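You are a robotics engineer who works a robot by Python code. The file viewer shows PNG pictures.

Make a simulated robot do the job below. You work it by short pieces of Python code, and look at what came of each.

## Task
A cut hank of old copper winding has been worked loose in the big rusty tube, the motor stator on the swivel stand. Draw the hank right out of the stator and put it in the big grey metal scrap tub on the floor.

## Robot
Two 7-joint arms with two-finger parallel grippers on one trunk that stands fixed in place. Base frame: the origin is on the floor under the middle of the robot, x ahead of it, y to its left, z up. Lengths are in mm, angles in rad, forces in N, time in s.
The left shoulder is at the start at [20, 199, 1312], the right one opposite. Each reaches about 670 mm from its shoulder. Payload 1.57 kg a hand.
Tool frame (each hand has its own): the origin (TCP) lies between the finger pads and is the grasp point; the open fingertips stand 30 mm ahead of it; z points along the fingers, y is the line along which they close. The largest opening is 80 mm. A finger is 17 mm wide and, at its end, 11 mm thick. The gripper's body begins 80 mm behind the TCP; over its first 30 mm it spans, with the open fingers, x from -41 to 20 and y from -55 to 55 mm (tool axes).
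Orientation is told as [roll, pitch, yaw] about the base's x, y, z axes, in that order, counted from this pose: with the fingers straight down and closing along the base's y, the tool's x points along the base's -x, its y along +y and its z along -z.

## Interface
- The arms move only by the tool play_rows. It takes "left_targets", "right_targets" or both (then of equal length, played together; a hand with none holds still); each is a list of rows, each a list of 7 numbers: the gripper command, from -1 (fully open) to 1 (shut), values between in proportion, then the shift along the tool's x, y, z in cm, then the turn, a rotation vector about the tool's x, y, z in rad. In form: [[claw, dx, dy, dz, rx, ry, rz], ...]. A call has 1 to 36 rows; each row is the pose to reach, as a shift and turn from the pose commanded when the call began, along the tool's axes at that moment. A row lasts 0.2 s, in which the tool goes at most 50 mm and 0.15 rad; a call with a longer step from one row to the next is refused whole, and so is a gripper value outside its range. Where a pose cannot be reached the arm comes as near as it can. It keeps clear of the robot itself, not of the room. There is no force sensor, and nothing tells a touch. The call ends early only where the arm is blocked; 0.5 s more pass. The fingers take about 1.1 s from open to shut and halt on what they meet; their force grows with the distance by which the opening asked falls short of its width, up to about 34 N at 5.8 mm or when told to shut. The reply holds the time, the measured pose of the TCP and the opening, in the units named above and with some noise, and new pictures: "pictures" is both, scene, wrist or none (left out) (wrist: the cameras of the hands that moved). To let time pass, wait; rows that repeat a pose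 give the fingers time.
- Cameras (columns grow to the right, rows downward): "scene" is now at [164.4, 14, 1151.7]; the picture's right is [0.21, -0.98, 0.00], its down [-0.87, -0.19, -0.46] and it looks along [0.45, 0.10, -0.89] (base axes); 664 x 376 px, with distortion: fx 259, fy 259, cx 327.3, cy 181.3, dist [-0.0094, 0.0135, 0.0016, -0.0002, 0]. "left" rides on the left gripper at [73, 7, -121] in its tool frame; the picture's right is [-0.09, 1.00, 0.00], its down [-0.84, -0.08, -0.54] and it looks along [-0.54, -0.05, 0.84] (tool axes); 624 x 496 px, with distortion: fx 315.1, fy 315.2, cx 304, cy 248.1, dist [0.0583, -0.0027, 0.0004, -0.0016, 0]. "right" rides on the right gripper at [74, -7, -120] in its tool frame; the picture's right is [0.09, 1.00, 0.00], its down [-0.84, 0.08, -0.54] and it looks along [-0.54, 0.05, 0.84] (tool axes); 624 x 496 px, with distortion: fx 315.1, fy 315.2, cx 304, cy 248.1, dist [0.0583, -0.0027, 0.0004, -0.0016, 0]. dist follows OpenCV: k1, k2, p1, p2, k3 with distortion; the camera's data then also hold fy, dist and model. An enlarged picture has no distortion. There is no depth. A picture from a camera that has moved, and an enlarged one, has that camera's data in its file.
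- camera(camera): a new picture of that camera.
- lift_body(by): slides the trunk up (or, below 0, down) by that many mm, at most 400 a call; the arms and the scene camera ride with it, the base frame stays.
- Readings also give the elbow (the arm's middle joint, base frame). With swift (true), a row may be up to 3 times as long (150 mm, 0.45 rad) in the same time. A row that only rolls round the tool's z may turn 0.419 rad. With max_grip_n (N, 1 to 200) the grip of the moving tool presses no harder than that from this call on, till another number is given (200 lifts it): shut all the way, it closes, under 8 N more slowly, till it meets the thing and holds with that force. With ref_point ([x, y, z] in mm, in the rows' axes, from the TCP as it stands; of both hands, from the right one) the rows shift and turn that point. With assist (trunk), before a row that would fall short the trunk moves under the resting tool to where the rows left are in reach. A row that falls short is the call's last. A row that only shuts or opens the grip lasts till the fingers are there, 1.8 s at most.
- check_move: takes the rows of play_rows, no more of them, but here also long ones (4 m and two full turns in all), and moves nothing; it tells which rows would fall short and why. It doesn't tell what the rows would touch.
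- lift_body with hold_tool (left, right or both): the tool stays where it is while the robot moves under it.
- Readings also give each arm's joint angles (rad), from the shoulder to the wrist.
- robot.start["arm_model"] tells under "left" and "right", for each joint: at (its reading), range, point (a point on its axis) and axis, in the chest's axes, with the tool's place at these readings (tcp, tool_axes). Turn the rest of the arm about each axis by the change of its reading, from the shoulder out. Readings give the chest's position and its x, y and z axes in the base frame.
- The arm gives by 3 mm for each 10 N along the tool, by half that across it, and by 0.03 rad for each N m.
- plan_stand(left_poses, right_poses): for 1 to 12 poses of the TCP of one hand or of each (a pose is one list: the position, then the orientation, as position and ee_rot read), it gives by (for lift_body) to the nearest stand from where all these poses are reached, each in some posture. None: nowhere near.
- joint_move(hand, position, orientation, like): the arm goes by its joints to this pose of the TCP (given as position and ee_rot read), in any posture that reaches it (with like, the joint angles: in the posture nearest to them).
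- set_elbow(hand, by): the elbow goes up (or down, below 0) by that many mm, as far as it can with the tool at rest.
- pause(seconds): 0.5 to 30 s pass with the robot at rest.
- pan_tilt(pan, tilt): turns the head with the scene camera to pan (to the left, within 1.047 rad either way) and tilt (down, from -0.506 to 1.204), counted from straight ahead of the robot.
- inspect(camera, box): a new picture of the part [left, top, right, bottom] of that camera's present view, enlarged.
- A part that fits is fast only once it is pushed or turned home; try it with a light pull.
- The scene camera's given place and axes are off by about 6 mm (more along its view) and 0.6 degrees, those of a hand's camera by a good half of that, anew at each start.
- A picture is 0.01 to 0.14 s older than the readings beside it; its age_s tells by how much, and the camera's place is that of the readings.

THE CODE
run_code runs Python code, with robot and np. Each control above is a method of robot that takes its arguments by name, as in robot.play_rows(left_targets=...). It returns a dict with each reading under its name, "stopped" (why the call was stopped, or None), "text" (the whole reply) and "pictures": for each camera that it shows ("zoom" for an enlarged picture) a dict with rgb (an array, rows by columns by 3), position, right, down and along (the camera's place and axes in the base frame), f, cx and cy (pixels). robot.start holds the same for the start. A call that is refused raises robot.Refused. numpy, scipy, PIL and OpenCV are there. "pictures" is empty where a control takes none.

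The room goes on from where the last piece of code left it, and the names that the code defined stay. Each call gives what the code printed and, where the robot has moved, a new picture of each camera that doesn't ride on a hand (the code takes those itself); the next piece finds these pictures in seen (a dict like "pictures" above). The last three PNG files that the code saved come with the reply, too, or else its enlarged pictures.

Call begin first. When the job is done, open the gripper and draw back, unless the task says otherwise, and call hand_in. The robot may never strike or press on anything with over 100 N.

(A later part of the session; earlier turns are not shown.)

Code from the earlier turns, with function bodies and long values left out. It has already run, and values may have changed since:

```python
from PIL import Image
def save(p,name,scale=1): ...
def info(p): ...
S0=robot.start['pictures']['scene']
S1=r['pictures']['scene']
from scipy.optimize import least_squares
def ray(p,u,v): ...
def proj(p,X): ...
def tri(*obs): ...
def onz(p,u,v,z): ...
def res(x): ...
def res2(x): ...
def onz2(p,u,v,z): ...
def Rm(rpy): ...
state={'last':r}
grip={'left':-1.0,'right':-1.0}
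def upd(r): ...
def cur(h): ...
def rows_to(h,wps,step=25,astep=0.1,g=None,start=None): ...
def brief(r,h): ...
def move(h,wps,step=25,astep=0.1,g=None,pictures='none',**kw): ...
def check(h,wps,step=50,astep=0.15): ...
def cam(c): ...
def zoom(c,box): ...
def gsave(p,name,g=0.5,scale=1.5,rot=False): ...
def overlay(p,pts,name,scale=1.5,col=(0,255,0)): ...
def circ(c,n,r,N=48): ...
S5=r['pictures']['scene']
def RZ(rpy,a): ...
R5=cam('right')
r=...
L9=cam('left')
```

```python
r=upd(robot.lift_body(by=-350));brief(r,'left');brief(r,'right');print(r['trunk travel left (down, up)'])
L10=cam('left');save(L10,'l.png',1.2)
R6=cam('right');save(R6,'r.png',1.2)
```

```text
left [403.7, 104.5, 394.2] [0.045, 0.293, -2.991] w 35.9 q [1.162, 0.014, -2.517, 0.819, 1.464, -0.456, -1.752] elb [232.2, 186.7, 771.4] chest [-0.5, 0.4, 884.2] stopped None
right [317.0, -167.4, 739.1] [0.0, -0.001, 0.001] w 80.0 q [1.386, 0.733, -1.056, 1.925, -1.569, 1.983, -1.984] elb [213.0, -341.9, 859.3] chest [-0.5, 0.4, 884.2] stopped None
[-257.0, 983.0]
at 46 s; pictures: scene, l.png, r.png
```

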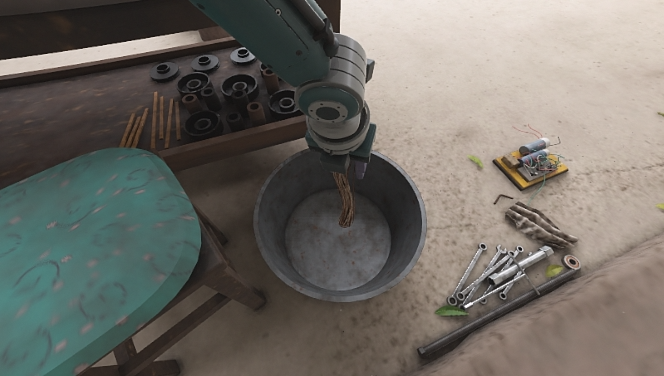

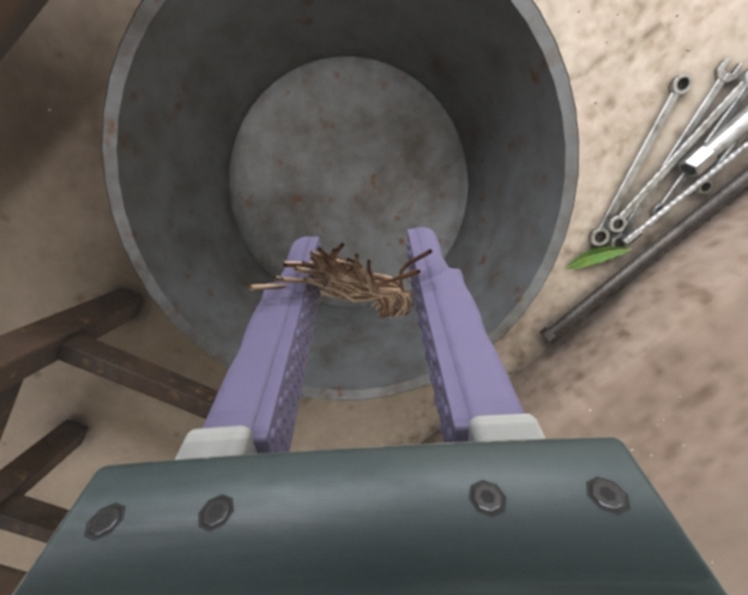

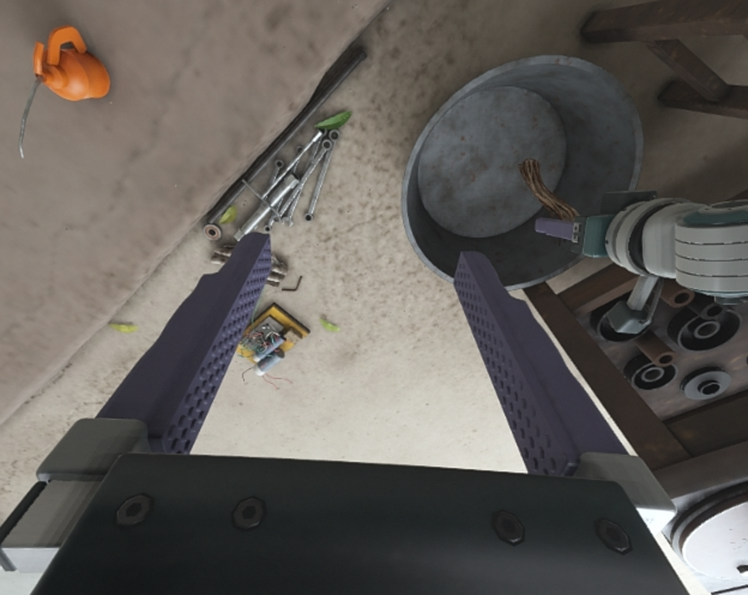

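```python
S6=seen['scene']
print('tip',tri((S6,346,226),(L10,394/1.2,303/1.2),(R6,524/1.2,165/1.2)),tri((L10,394/1.2,303/1.2),(R6,524/1.2,165/1.2)))
print('rust spot floor',tri((L10,377/1.2,180/1.2),(L9,365/1.2,190/1.2)))
fl=[(L10,[(u/1.2,v/1.2) for u,v in [(230,180),(255,100),(350,56),(430,85),(468,175),(455,235)]]),
(R6,[(u/1.2,v/1.2) for u,v in [(418,180),(440,120),(510,87),(555,110),(566,145),(520,225),(470,237),(430,215)]]),
(S6,[(285,233),(300,270),(338,290),(378,272),(391,238),(305,197)])]
tub=fl;s3=least_squares(res2,[420,120,0,150]);print('floor',s3.x.round(1),np.round(s3.fun,1))
tub=[(L10,[(u/1.2,v/1.2) for u,v in [(103,150),(118,60),(125,260),(190,345),(350,400),(510,340),(565,230),(578,140),(555,30)]]),
(R6,[(u/1.2,v/1.2) for u,v in [(401,200),(425,125),(480,75),(550,55),(615,80),(643,140),(420,258),(540,282)]]),
(S6,[(253,220),(270,275),(340,302),(405,277),(427,222),(405,172),(275,173)])]
s3=least_squares(res2,[420,120,200,200]);print('rim',s3.x.round(1),np.round(s3.fun,1))
for z in (400,420,440):print(z,[onz(S6,u,v,z)[:2].tolist() for u,v in [(201,235),(190,195),(160,157),(130,148)]],[onz(S5,u/1.5,v/1.5,z)[:2].tolist() for u,v in [(432,300),(420,250),(395,222),(370,216)]])
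r=upd(robot.lift_body(by=-170));brief(r,'left');print(r['trunk travel left (down, up)'])
L11=cam('left');save(L11,'l.png',1.2)
r=upd(robot.pan_tilt(pan=1.0,tilt=0.9));save(r['pictures']['scene'],'s.png',1.5)
r=upd(robot.pan_tilt(pan=0.45,tilt=1.0))
```

```text
tip (array([361.2,  80.7, 267.4]), [5.6, 3.0, 5.1]) (array([363.7,  77.8, 275.6]), [1.5, 1.5])
rust spot floor (array([439.1, 102.2, 442.4]), [1.4, 1.4])
floor [435.9 121.2  12.3 155.4] [-3.8 -3.1 -3.6  3.6  2.7  1.2  2.1  1.6 -0.2 -0.8 -1.7  0.5  1.4  2.2
  5.  -1.5  2.4 -5.3 -7.1  4.5]
rim [429.5 119.6 179.9 204.4] [-1.2 -2.   2.4  2.3 -1.8  8.3 -0.9  1.4  5.6  3.1  1.4 -2.3 -4.1 -5.9
 -2.5  5.7  5.   4.5 10.9 -2.  -6.  -7.9 -8.2 -5.8]
400 [[205.7, 238.9], [247.0, 294.9], [280.8, 387.6], [273.5, 446.3]] [[220.9, 257.7], [273.6, 345.4], [281.3, 424.6], [256.8, 470.3]]
420 [[203.2, 226.4], [242.1, 278.9], [273.8, 366.0], [266.9, 421.2]] [[218.5, 251.2], [269.6, 336.2], [277.1, 413.0], [253.4, 457.4]]
440 [[200.8, 213.8], [237.1, 263.0], [266.8, 344.5], [260.4, 396.1]] [[216.2, 244.6], [265.7, 327.0], [273.0, 401.5], [250.0, 444.5]]
left [403.8, 104.0, 224.0] [0.045, 0.293, -2.993] w 35.9 q [1.175, 0.016, -2.524, 0.836, 1.457, -0.456, -1.738] elb [232.2, 185.4, 602.5] chest [0.3, 0.1, 711.9] stopped None
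[-87.0, 1153.0]
at 52 s; pictures: scene, l.png, s.png
```

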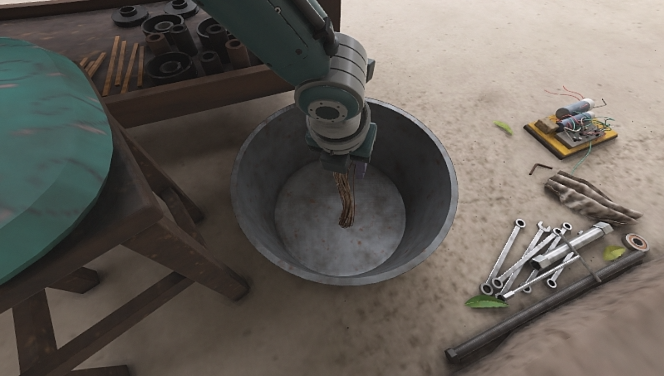

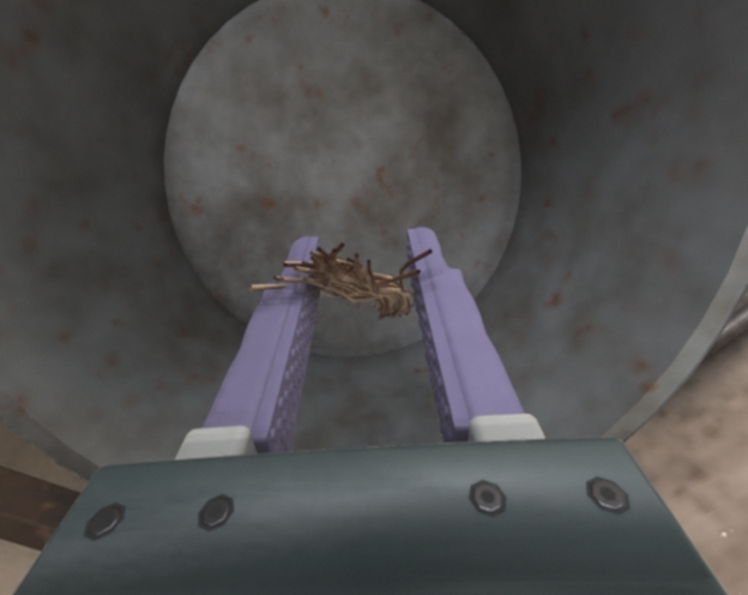

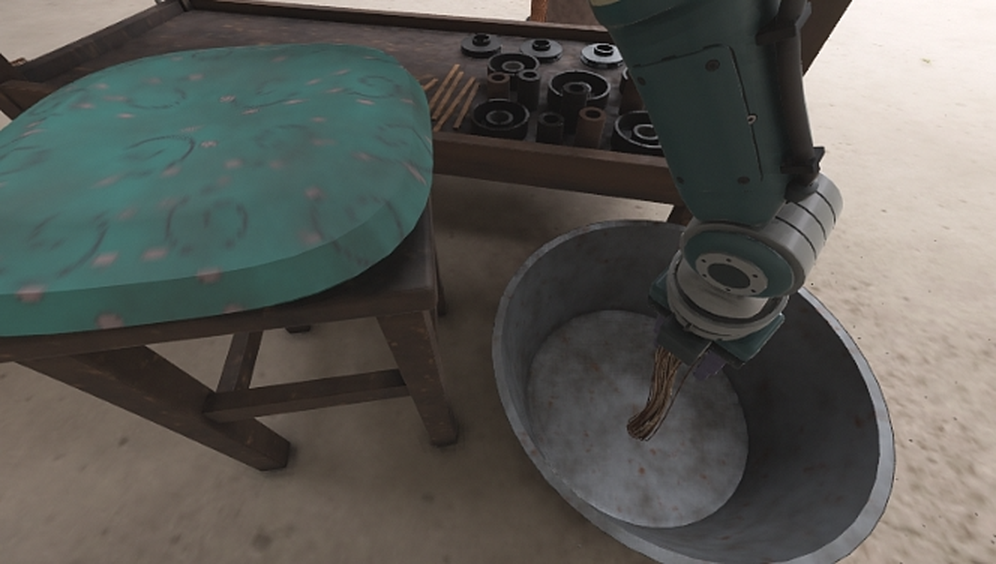

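```python
tub=[fl[0],(L11,[(u/1.2,v/1.2) for u,v in [(164,165),(178,85),(235,15),(445,20),(505,95),(521,180),(495,270),(355,356),(210,290)]]),
(L9,[(u/1.2,v/1.2) for u,v in [(281,187),(300,135),(352,114),(405,135),(424,187)]])]
s3=least_squares(res2,[420,120,0,150]);print('floor',s3.x.round(1),np.round(s3.fun,1))
r=upd(robot.lift_body(by=-70));brief(r,'left');print(r['trunk travel left (down, up)'])
L12=cam('left');save(L12,'l.png',1.2)
Z=zoom('scene',[260,130,430,290]);gsave(Z,'z.png',0.8)
R7=zoom('right',[340,60,600,280]);gsave(R7,'r.png',0.8,1.2)
```

```text
floor [433.3 119.7   3.  158.6] [-2.4 -0.5 -1.5  4.3  1.  -1.7  0.3  1.9  0.2 -2.3 -0.6 -0.   0.4  0.4
 -0.3  1.2  1.7 -3.2  2.1 -0.8]
left [404.5, 105.6, 154.5] [0.045, 0.293, -2.991] w 35.9 q [1.176, 0.017, -2.519, 0.84, 1.456, -0.457, -1.74] elb [234.4, 188.6, 526.1] chest [-0.5, -0.4, 641.1] stopped None
[-17.0, 1223.0]
at 53 s; pictures: scene, l.png, z.png, r.png
```

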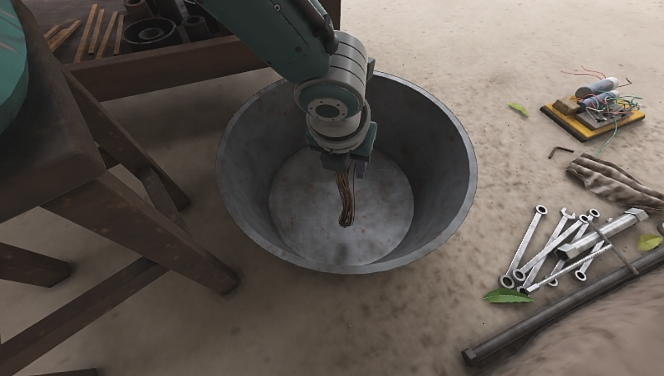

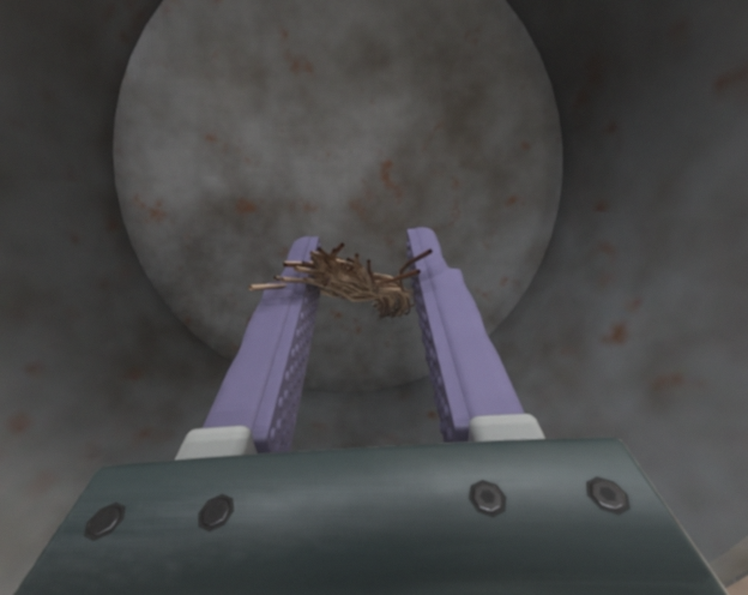

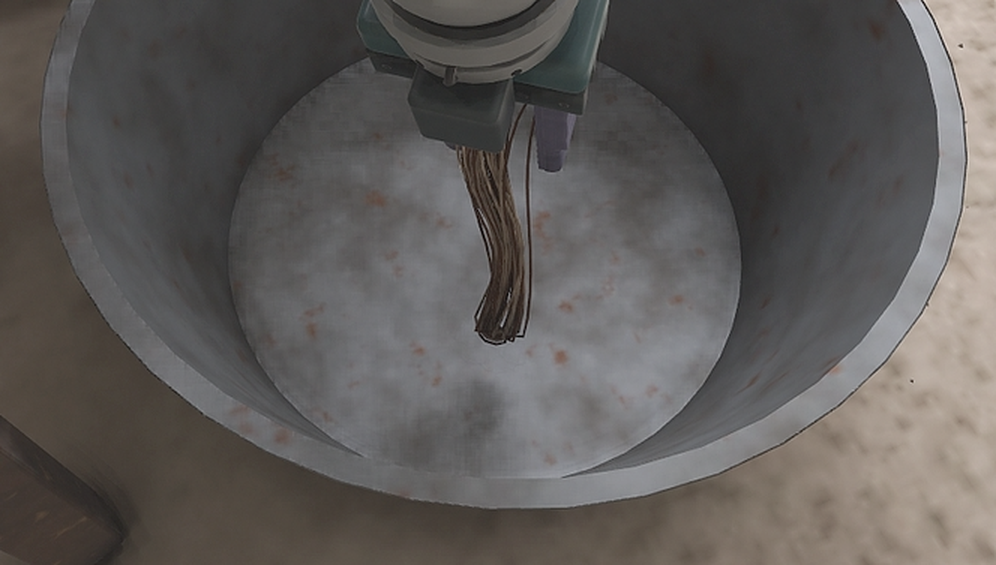

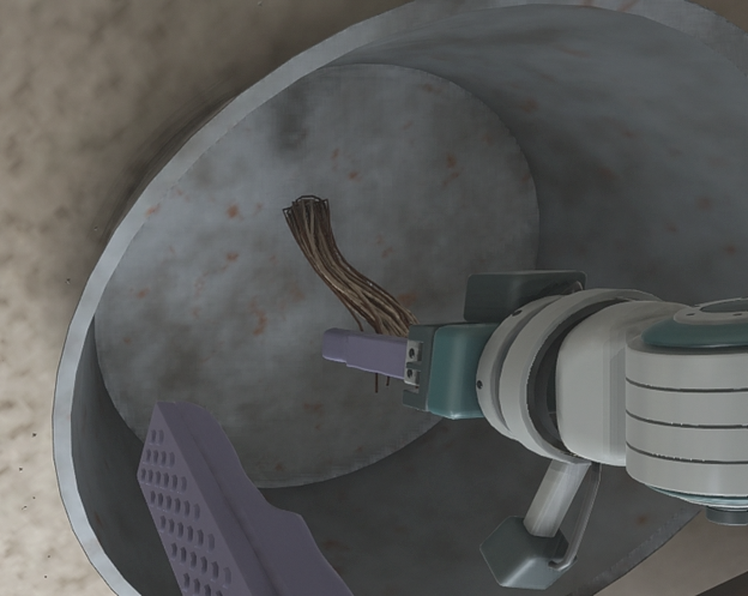

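```python
r=upd(robot.lift_body(by=-13));brief(r,'left')
grip['left']=-1.0
r=upd(robot.play_rows(left_targets=[[-1,0,0,0,0,0,0]]*2));brief(r,'left')
r=upd(robot.pause(seconds=1.5));brief(r,'left')
L13=cam('left');save(L13,'l.png',1.2)
R7=zoom('right',[340,60,600,280]);gsave(R7,'r.png',0.8,1.2)
```

```text
left [401.5, 105.3, 140.8] [0.045, 0.293, -2.991] w 35.9 q [1.171, 0.014, -2.522, 0.831, 1.461, -0.456, -1.744] elb [232.1, 188.1, 515.2] chest [0.0, -0.6, 629.5] stopped None
left [401.8, 105.4, 140.9] [0.043, 0.294, -2.99] w 79.9 q [1.169, 0.014, -2.524, 0.829, 1.457, -0.454, -1.74] elb [232.1, 188.1, 515.2] chest [1.2, 0.7, 629.6] stopped None
left [401.8, 105.4, 140.9] [0.043, 0.294, -2.99] w 79.9 q [1.169, 0.014, -2.524, 0.829, 1.457, -0.454, -1.74] elb [232.1, 188.1, 515.2] chest [1.2, 0.7, 629.6] stopped None
at 57 s; pictures: scene, l.png, r.png
```

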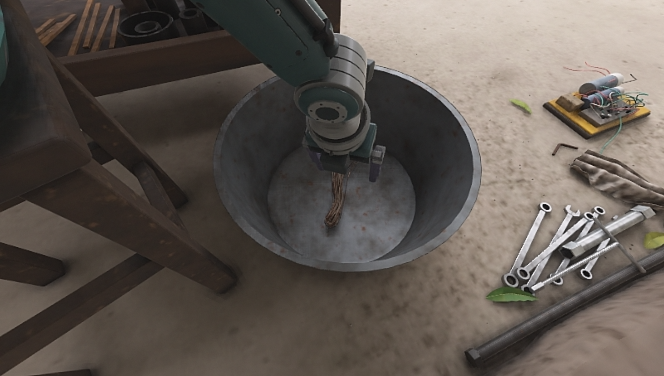

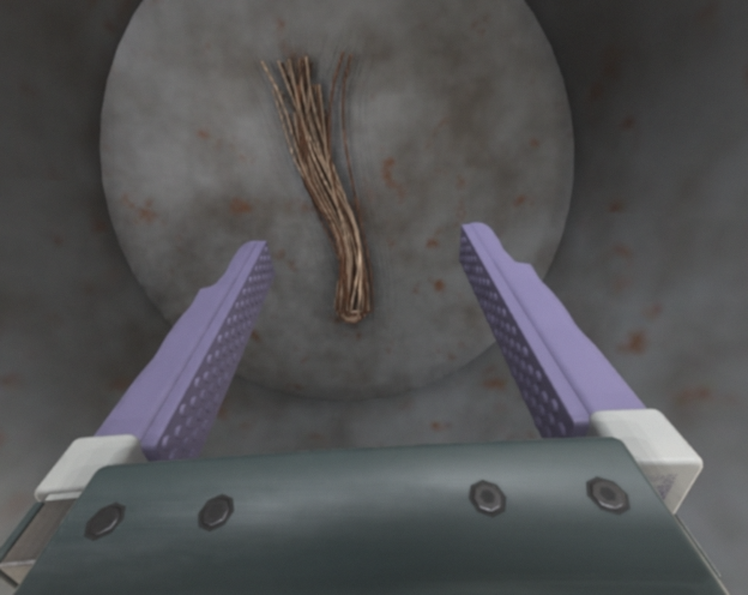

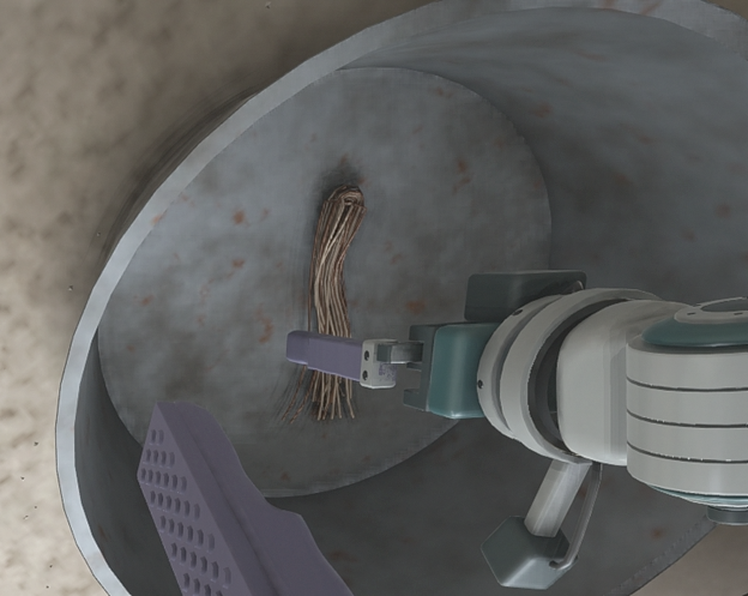

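```python
r=upd(robot.lift_body(by=300));brief(r,'left')
r=upd(robot.lift_body(by=373));brief(r,'left')
L14=cam('left');save(L14,'l.png',1.2)
r=move('left',[([330,230,950],RZ([0,-0.1,0],2.6))],step=25)
r=upd(robot.pan_tilt(pan=0.213,tilt=1.096));S7=r['pictures']['scene']
Image.fromarray(np.vstack([S0['rgb'],S7['rgb']])).save('cmp.png')
r=upd(robot.pan_tilt(pan=0.55,tilt=0.6))
```

```text
left [402.4, 105.9, 168.2] [0.043, 0.294, -2.992] w 79.9 q [1.176, 0.017, -2.52, 0.84, 1.45, -0.457, -1.733] elb [233.4, 187.4, 546.3] chest [-0.7, 0.2, 655.0] stopped the arm was blocked (arm near the robot's body); the commanded pose is now the measured one
left [402.4, 106.0, 202.1] [0.043, 0.294, -2.99] w 79.9 q [1.185, 0.017, -2.525, 0.852, 1.447, -0.457, -1.721] elb [234.4, 185.2, 578.1] chest [-0.3, 0.1, 689.1] stopped the arm was blocked (arm near the robot's body); the commanded pose is now the measured one
left [368.1, 164.1, 555.0] [0.059, 0.198, -2.803] w 79.9 q [1.449, 0.714, -1.124, 1.871, 1.389, -1.864, -1.737] elb [215.0, 338.0, 679.2] chest [0.8, 0.3, 690.3] stopped None
at 67 s; pictures: scene, l.png, cmp.png
```

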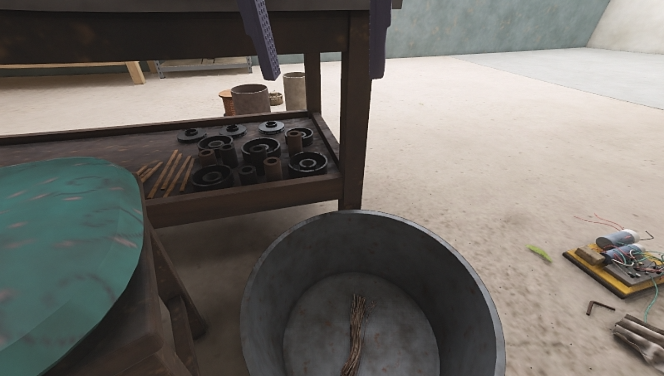

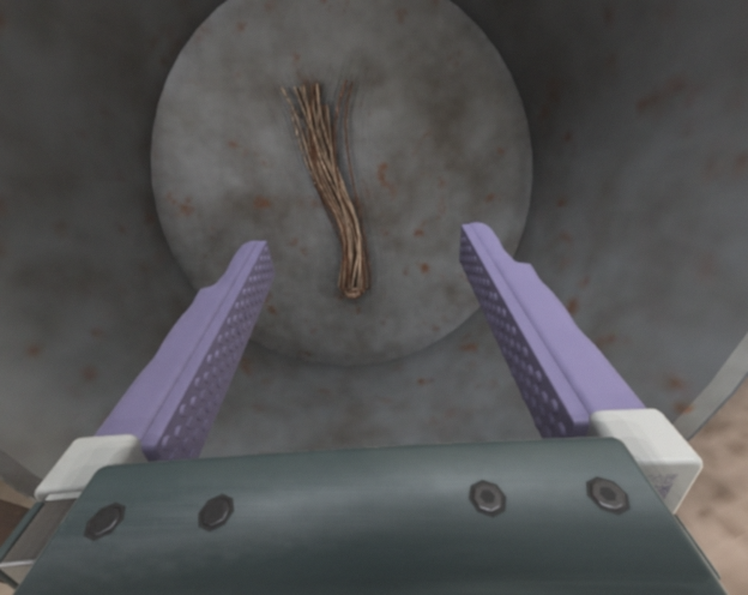

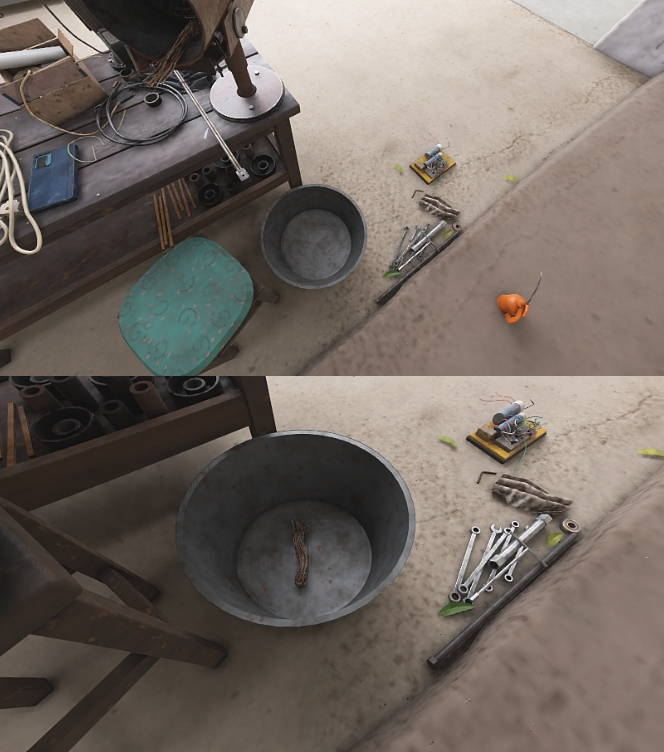

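```python
brief(state['last'],'right')
L15=cam('left');save(L15,'l.png',1.2)
r=upd(robot.pan_tilt(pan=0.7,tilt=-0.1));S8=r['pictures']['scene']
overlay(S8,[[420,275,604]],'a.png',2)
```

```text
right [316.3, -166.4, 548.2] [0.0, -0.001, 0.001] w 80.0 q [1.388, 0.733, -1.051, 1.929, -1.564, 1.988, -1.979] elb [211.5, -343.4, 671.1] chest [0.9, 0.4, 690.3] stopped None
at 68 s; pictures: scene, l.png, a.png
```

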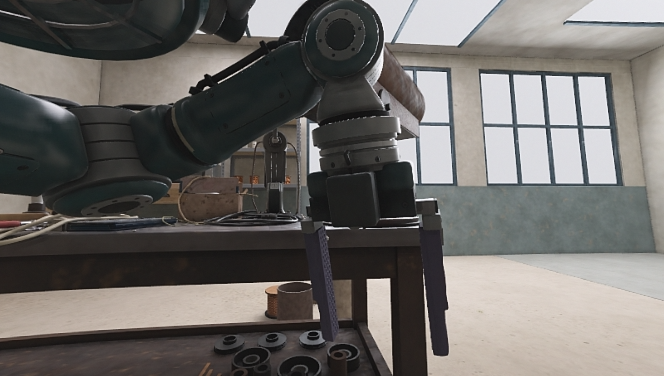

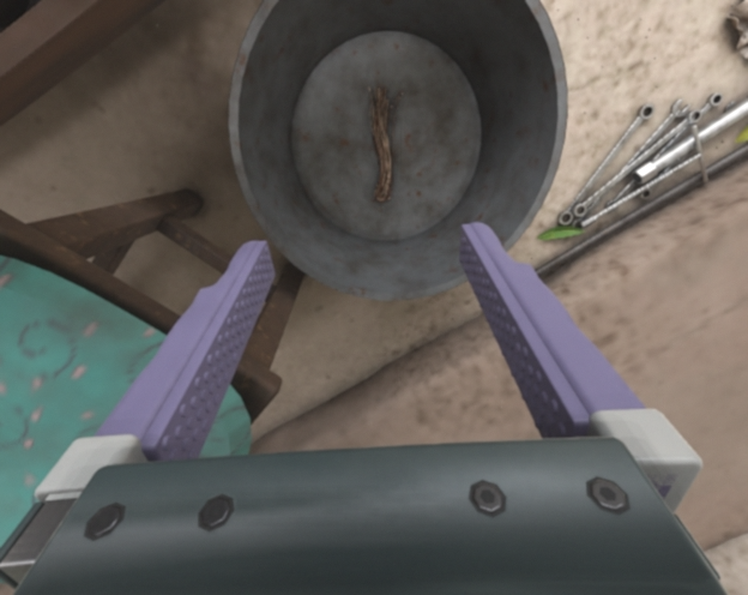

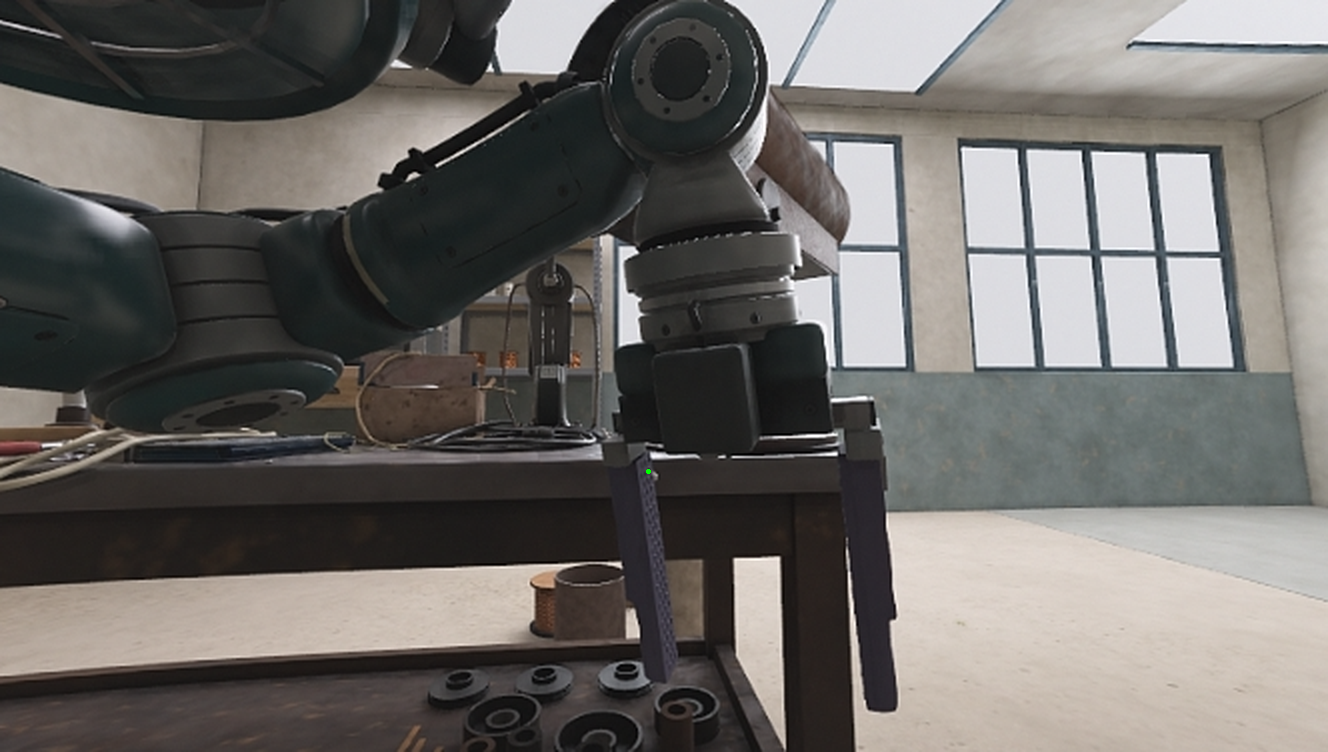

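```python
r=upd(robot.pan_tilt(pan=0.3,tilt=1.0))
p,Rr=cur('left')
r=move('left',[([365,135,510],Rr)],step=15)
if r['stopped'] is None:
    for by in (100,250,270):
        r=upd(robot.lift_body(by=by));brief(r,'left')
        if r['stopped']: break
```

```text
left [367.4, 134.3, 509.5] [0.056, 0.196, -2.805] w 79.9 q [1.447, 0.661, -1.307, 1.885, 1.337, -1.712, -1.639] elb [225.1, 324.6, 671.7] chest [-0.2, 0.1, 689.3] stopped None
left [366.2, 134.5, 514.1] [0.059, 0.197, -2.803] w 79.9 q [1.463, 0.665, -1.312, 1.888, 1.351, -1.71, -1.635] elb [222.3, 327.0, 674.8] chest [-1.0, -0.4, 690.6] stopped the arm was blocked (arm near the robot's body); the commanded pose is now the measured one
at 72 s; pictures: scene
```

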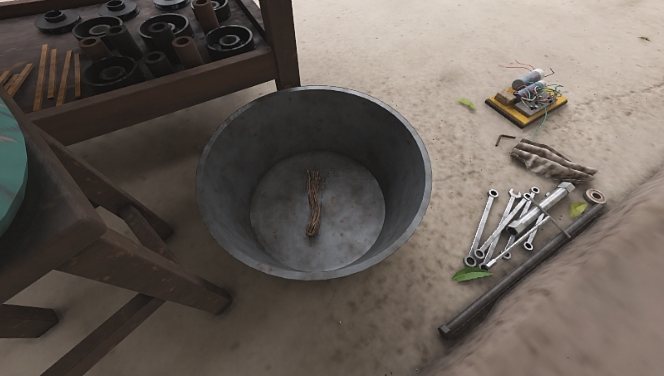

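```python
p,Rr=cur('right')
c=check('right',[([350,-150,p[2]-60],[0,-0.1,0])])
if 'every row' in c['text']:
    r=move('right',[([350,-150,p[2]-60],[0,-0.1,0])],step=15)
    for by in (100,250,270):
        r=upd(robot.lift_body(by=by));brief(r,'left')
        if r['stopped']: break
```

```text
every row is in reach
right [353.0, -149.5, 493.1] [0.0, -0.1, -0.001] w 80.0 q [1.424, 0.717, -1.344, 1.866, -1.73, 1.684, -2.021] elb [214.5, -337.9, 669.2] chest [-0.7, 0.5, 692.5] stopped None
left [366.7, 135.5, 612.3] [0.058, 0.197, -2.808] w 79.9 q [1.456, 0.661, -1.302, 1.887, 1.347, -1.719, -1.639] elb [222.2, 325.1, 772.2] chest [0.2, -1.1, 787.8] stopped None
left [366.7, 134.7, 862.0] [0.058, 0.197, -2.808] w 79.9 q [1.456, 0.663, -1.309, 1.887, 1.346, -1.712, -1.635] elb [222.6, 327.3, 1022.8] chest [-0.9, 0.1, 1039.6] stopped None
left [367.3, 136.5, 1133.2] [0.058, 0.197, -2.808] w 79.9 q [1.45, 0.663, -1.302, 1.887, 1.342, -1.716, -1.639] elb [223.3, 326.1, 1289.4] chest [-0.5, 0.4, 1310.3] stopped None
at 83 s; pictures: scene
```

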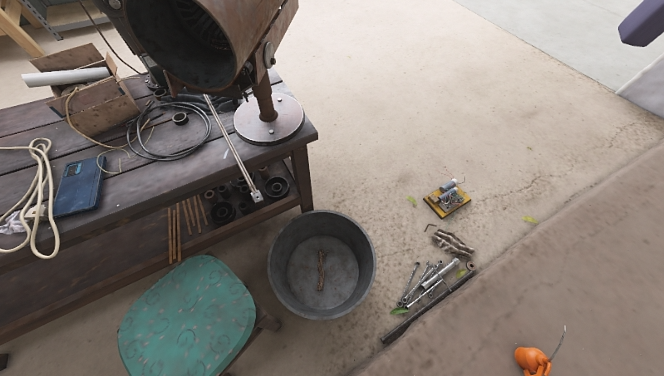

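```python
r=upd(robot.pan_tilt(pan=0.213,tilt=1.096));S7=r['pictures']['scene']
d=np.abs(S0['rgb'].astype(int)-S7['rgb'].astype(int)).clip(0,85)*3
Image.fromarray(np.vstack([S0['rgb'],S7['rgb'],d.astype('uint8')])).save('cmp.png')
Z=zoom('scene',[250,175,380,300]);gsave(Z,'z.png',0.8,1.2)
r=upd(robot.pan_tilt(pan=0.55,tilt=0.6));S9=r['pictures']['scene']
Image.fromarray(np.vstack([S1['rgb'],S9['rgb']])).save('cmp2.png')
```

```text
at 85 s; pictures: scene, cmp.png, z.png, cmp2.png
```

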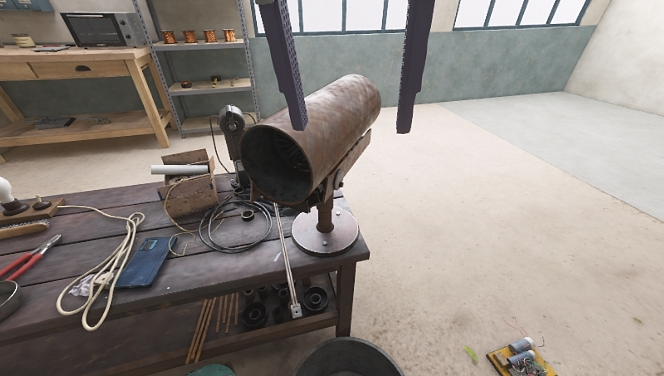

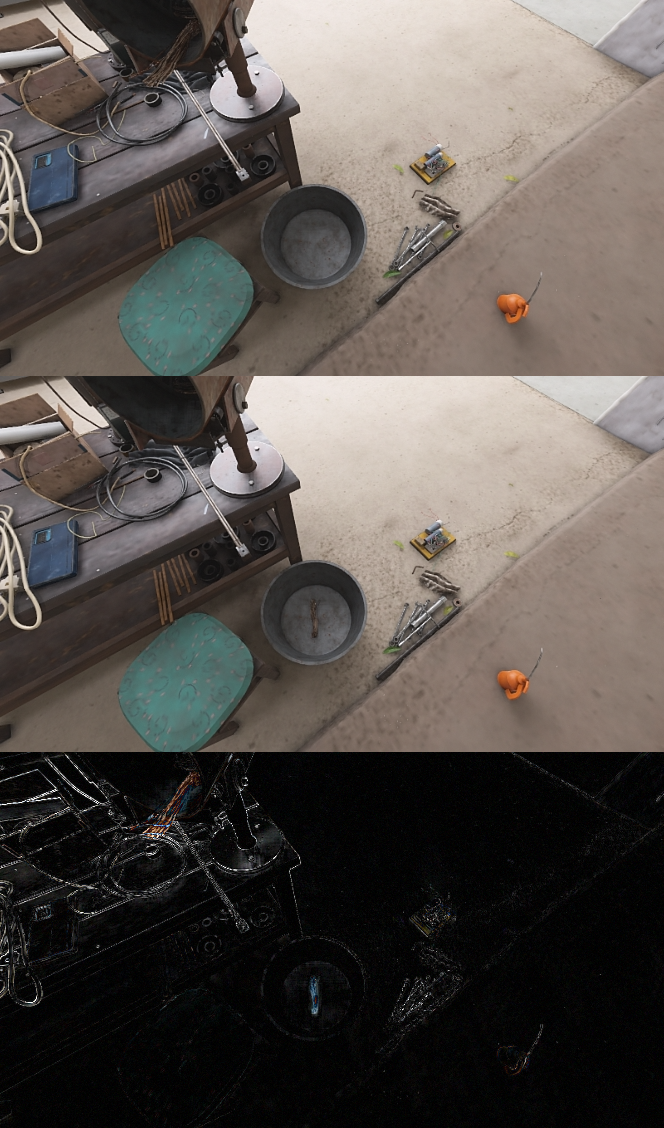

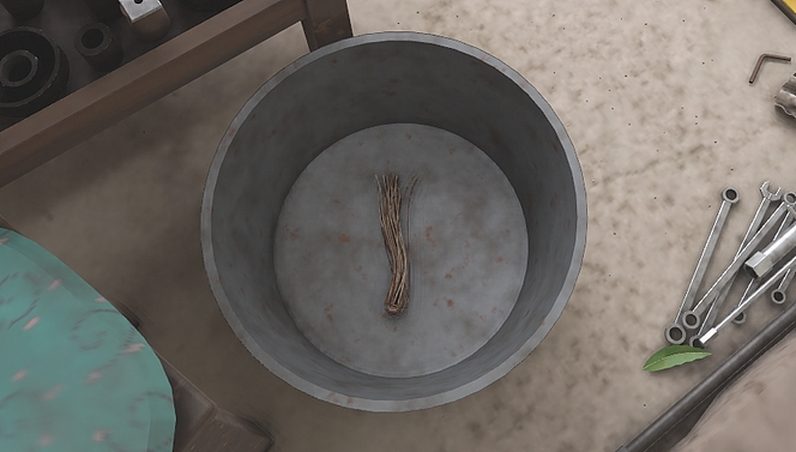

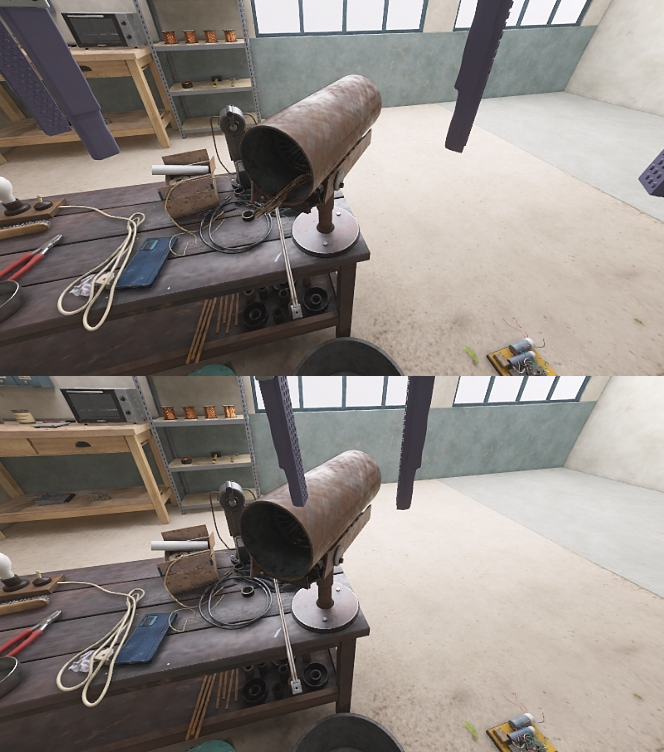

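Request:
hand_in()

```text
Handed in.
```

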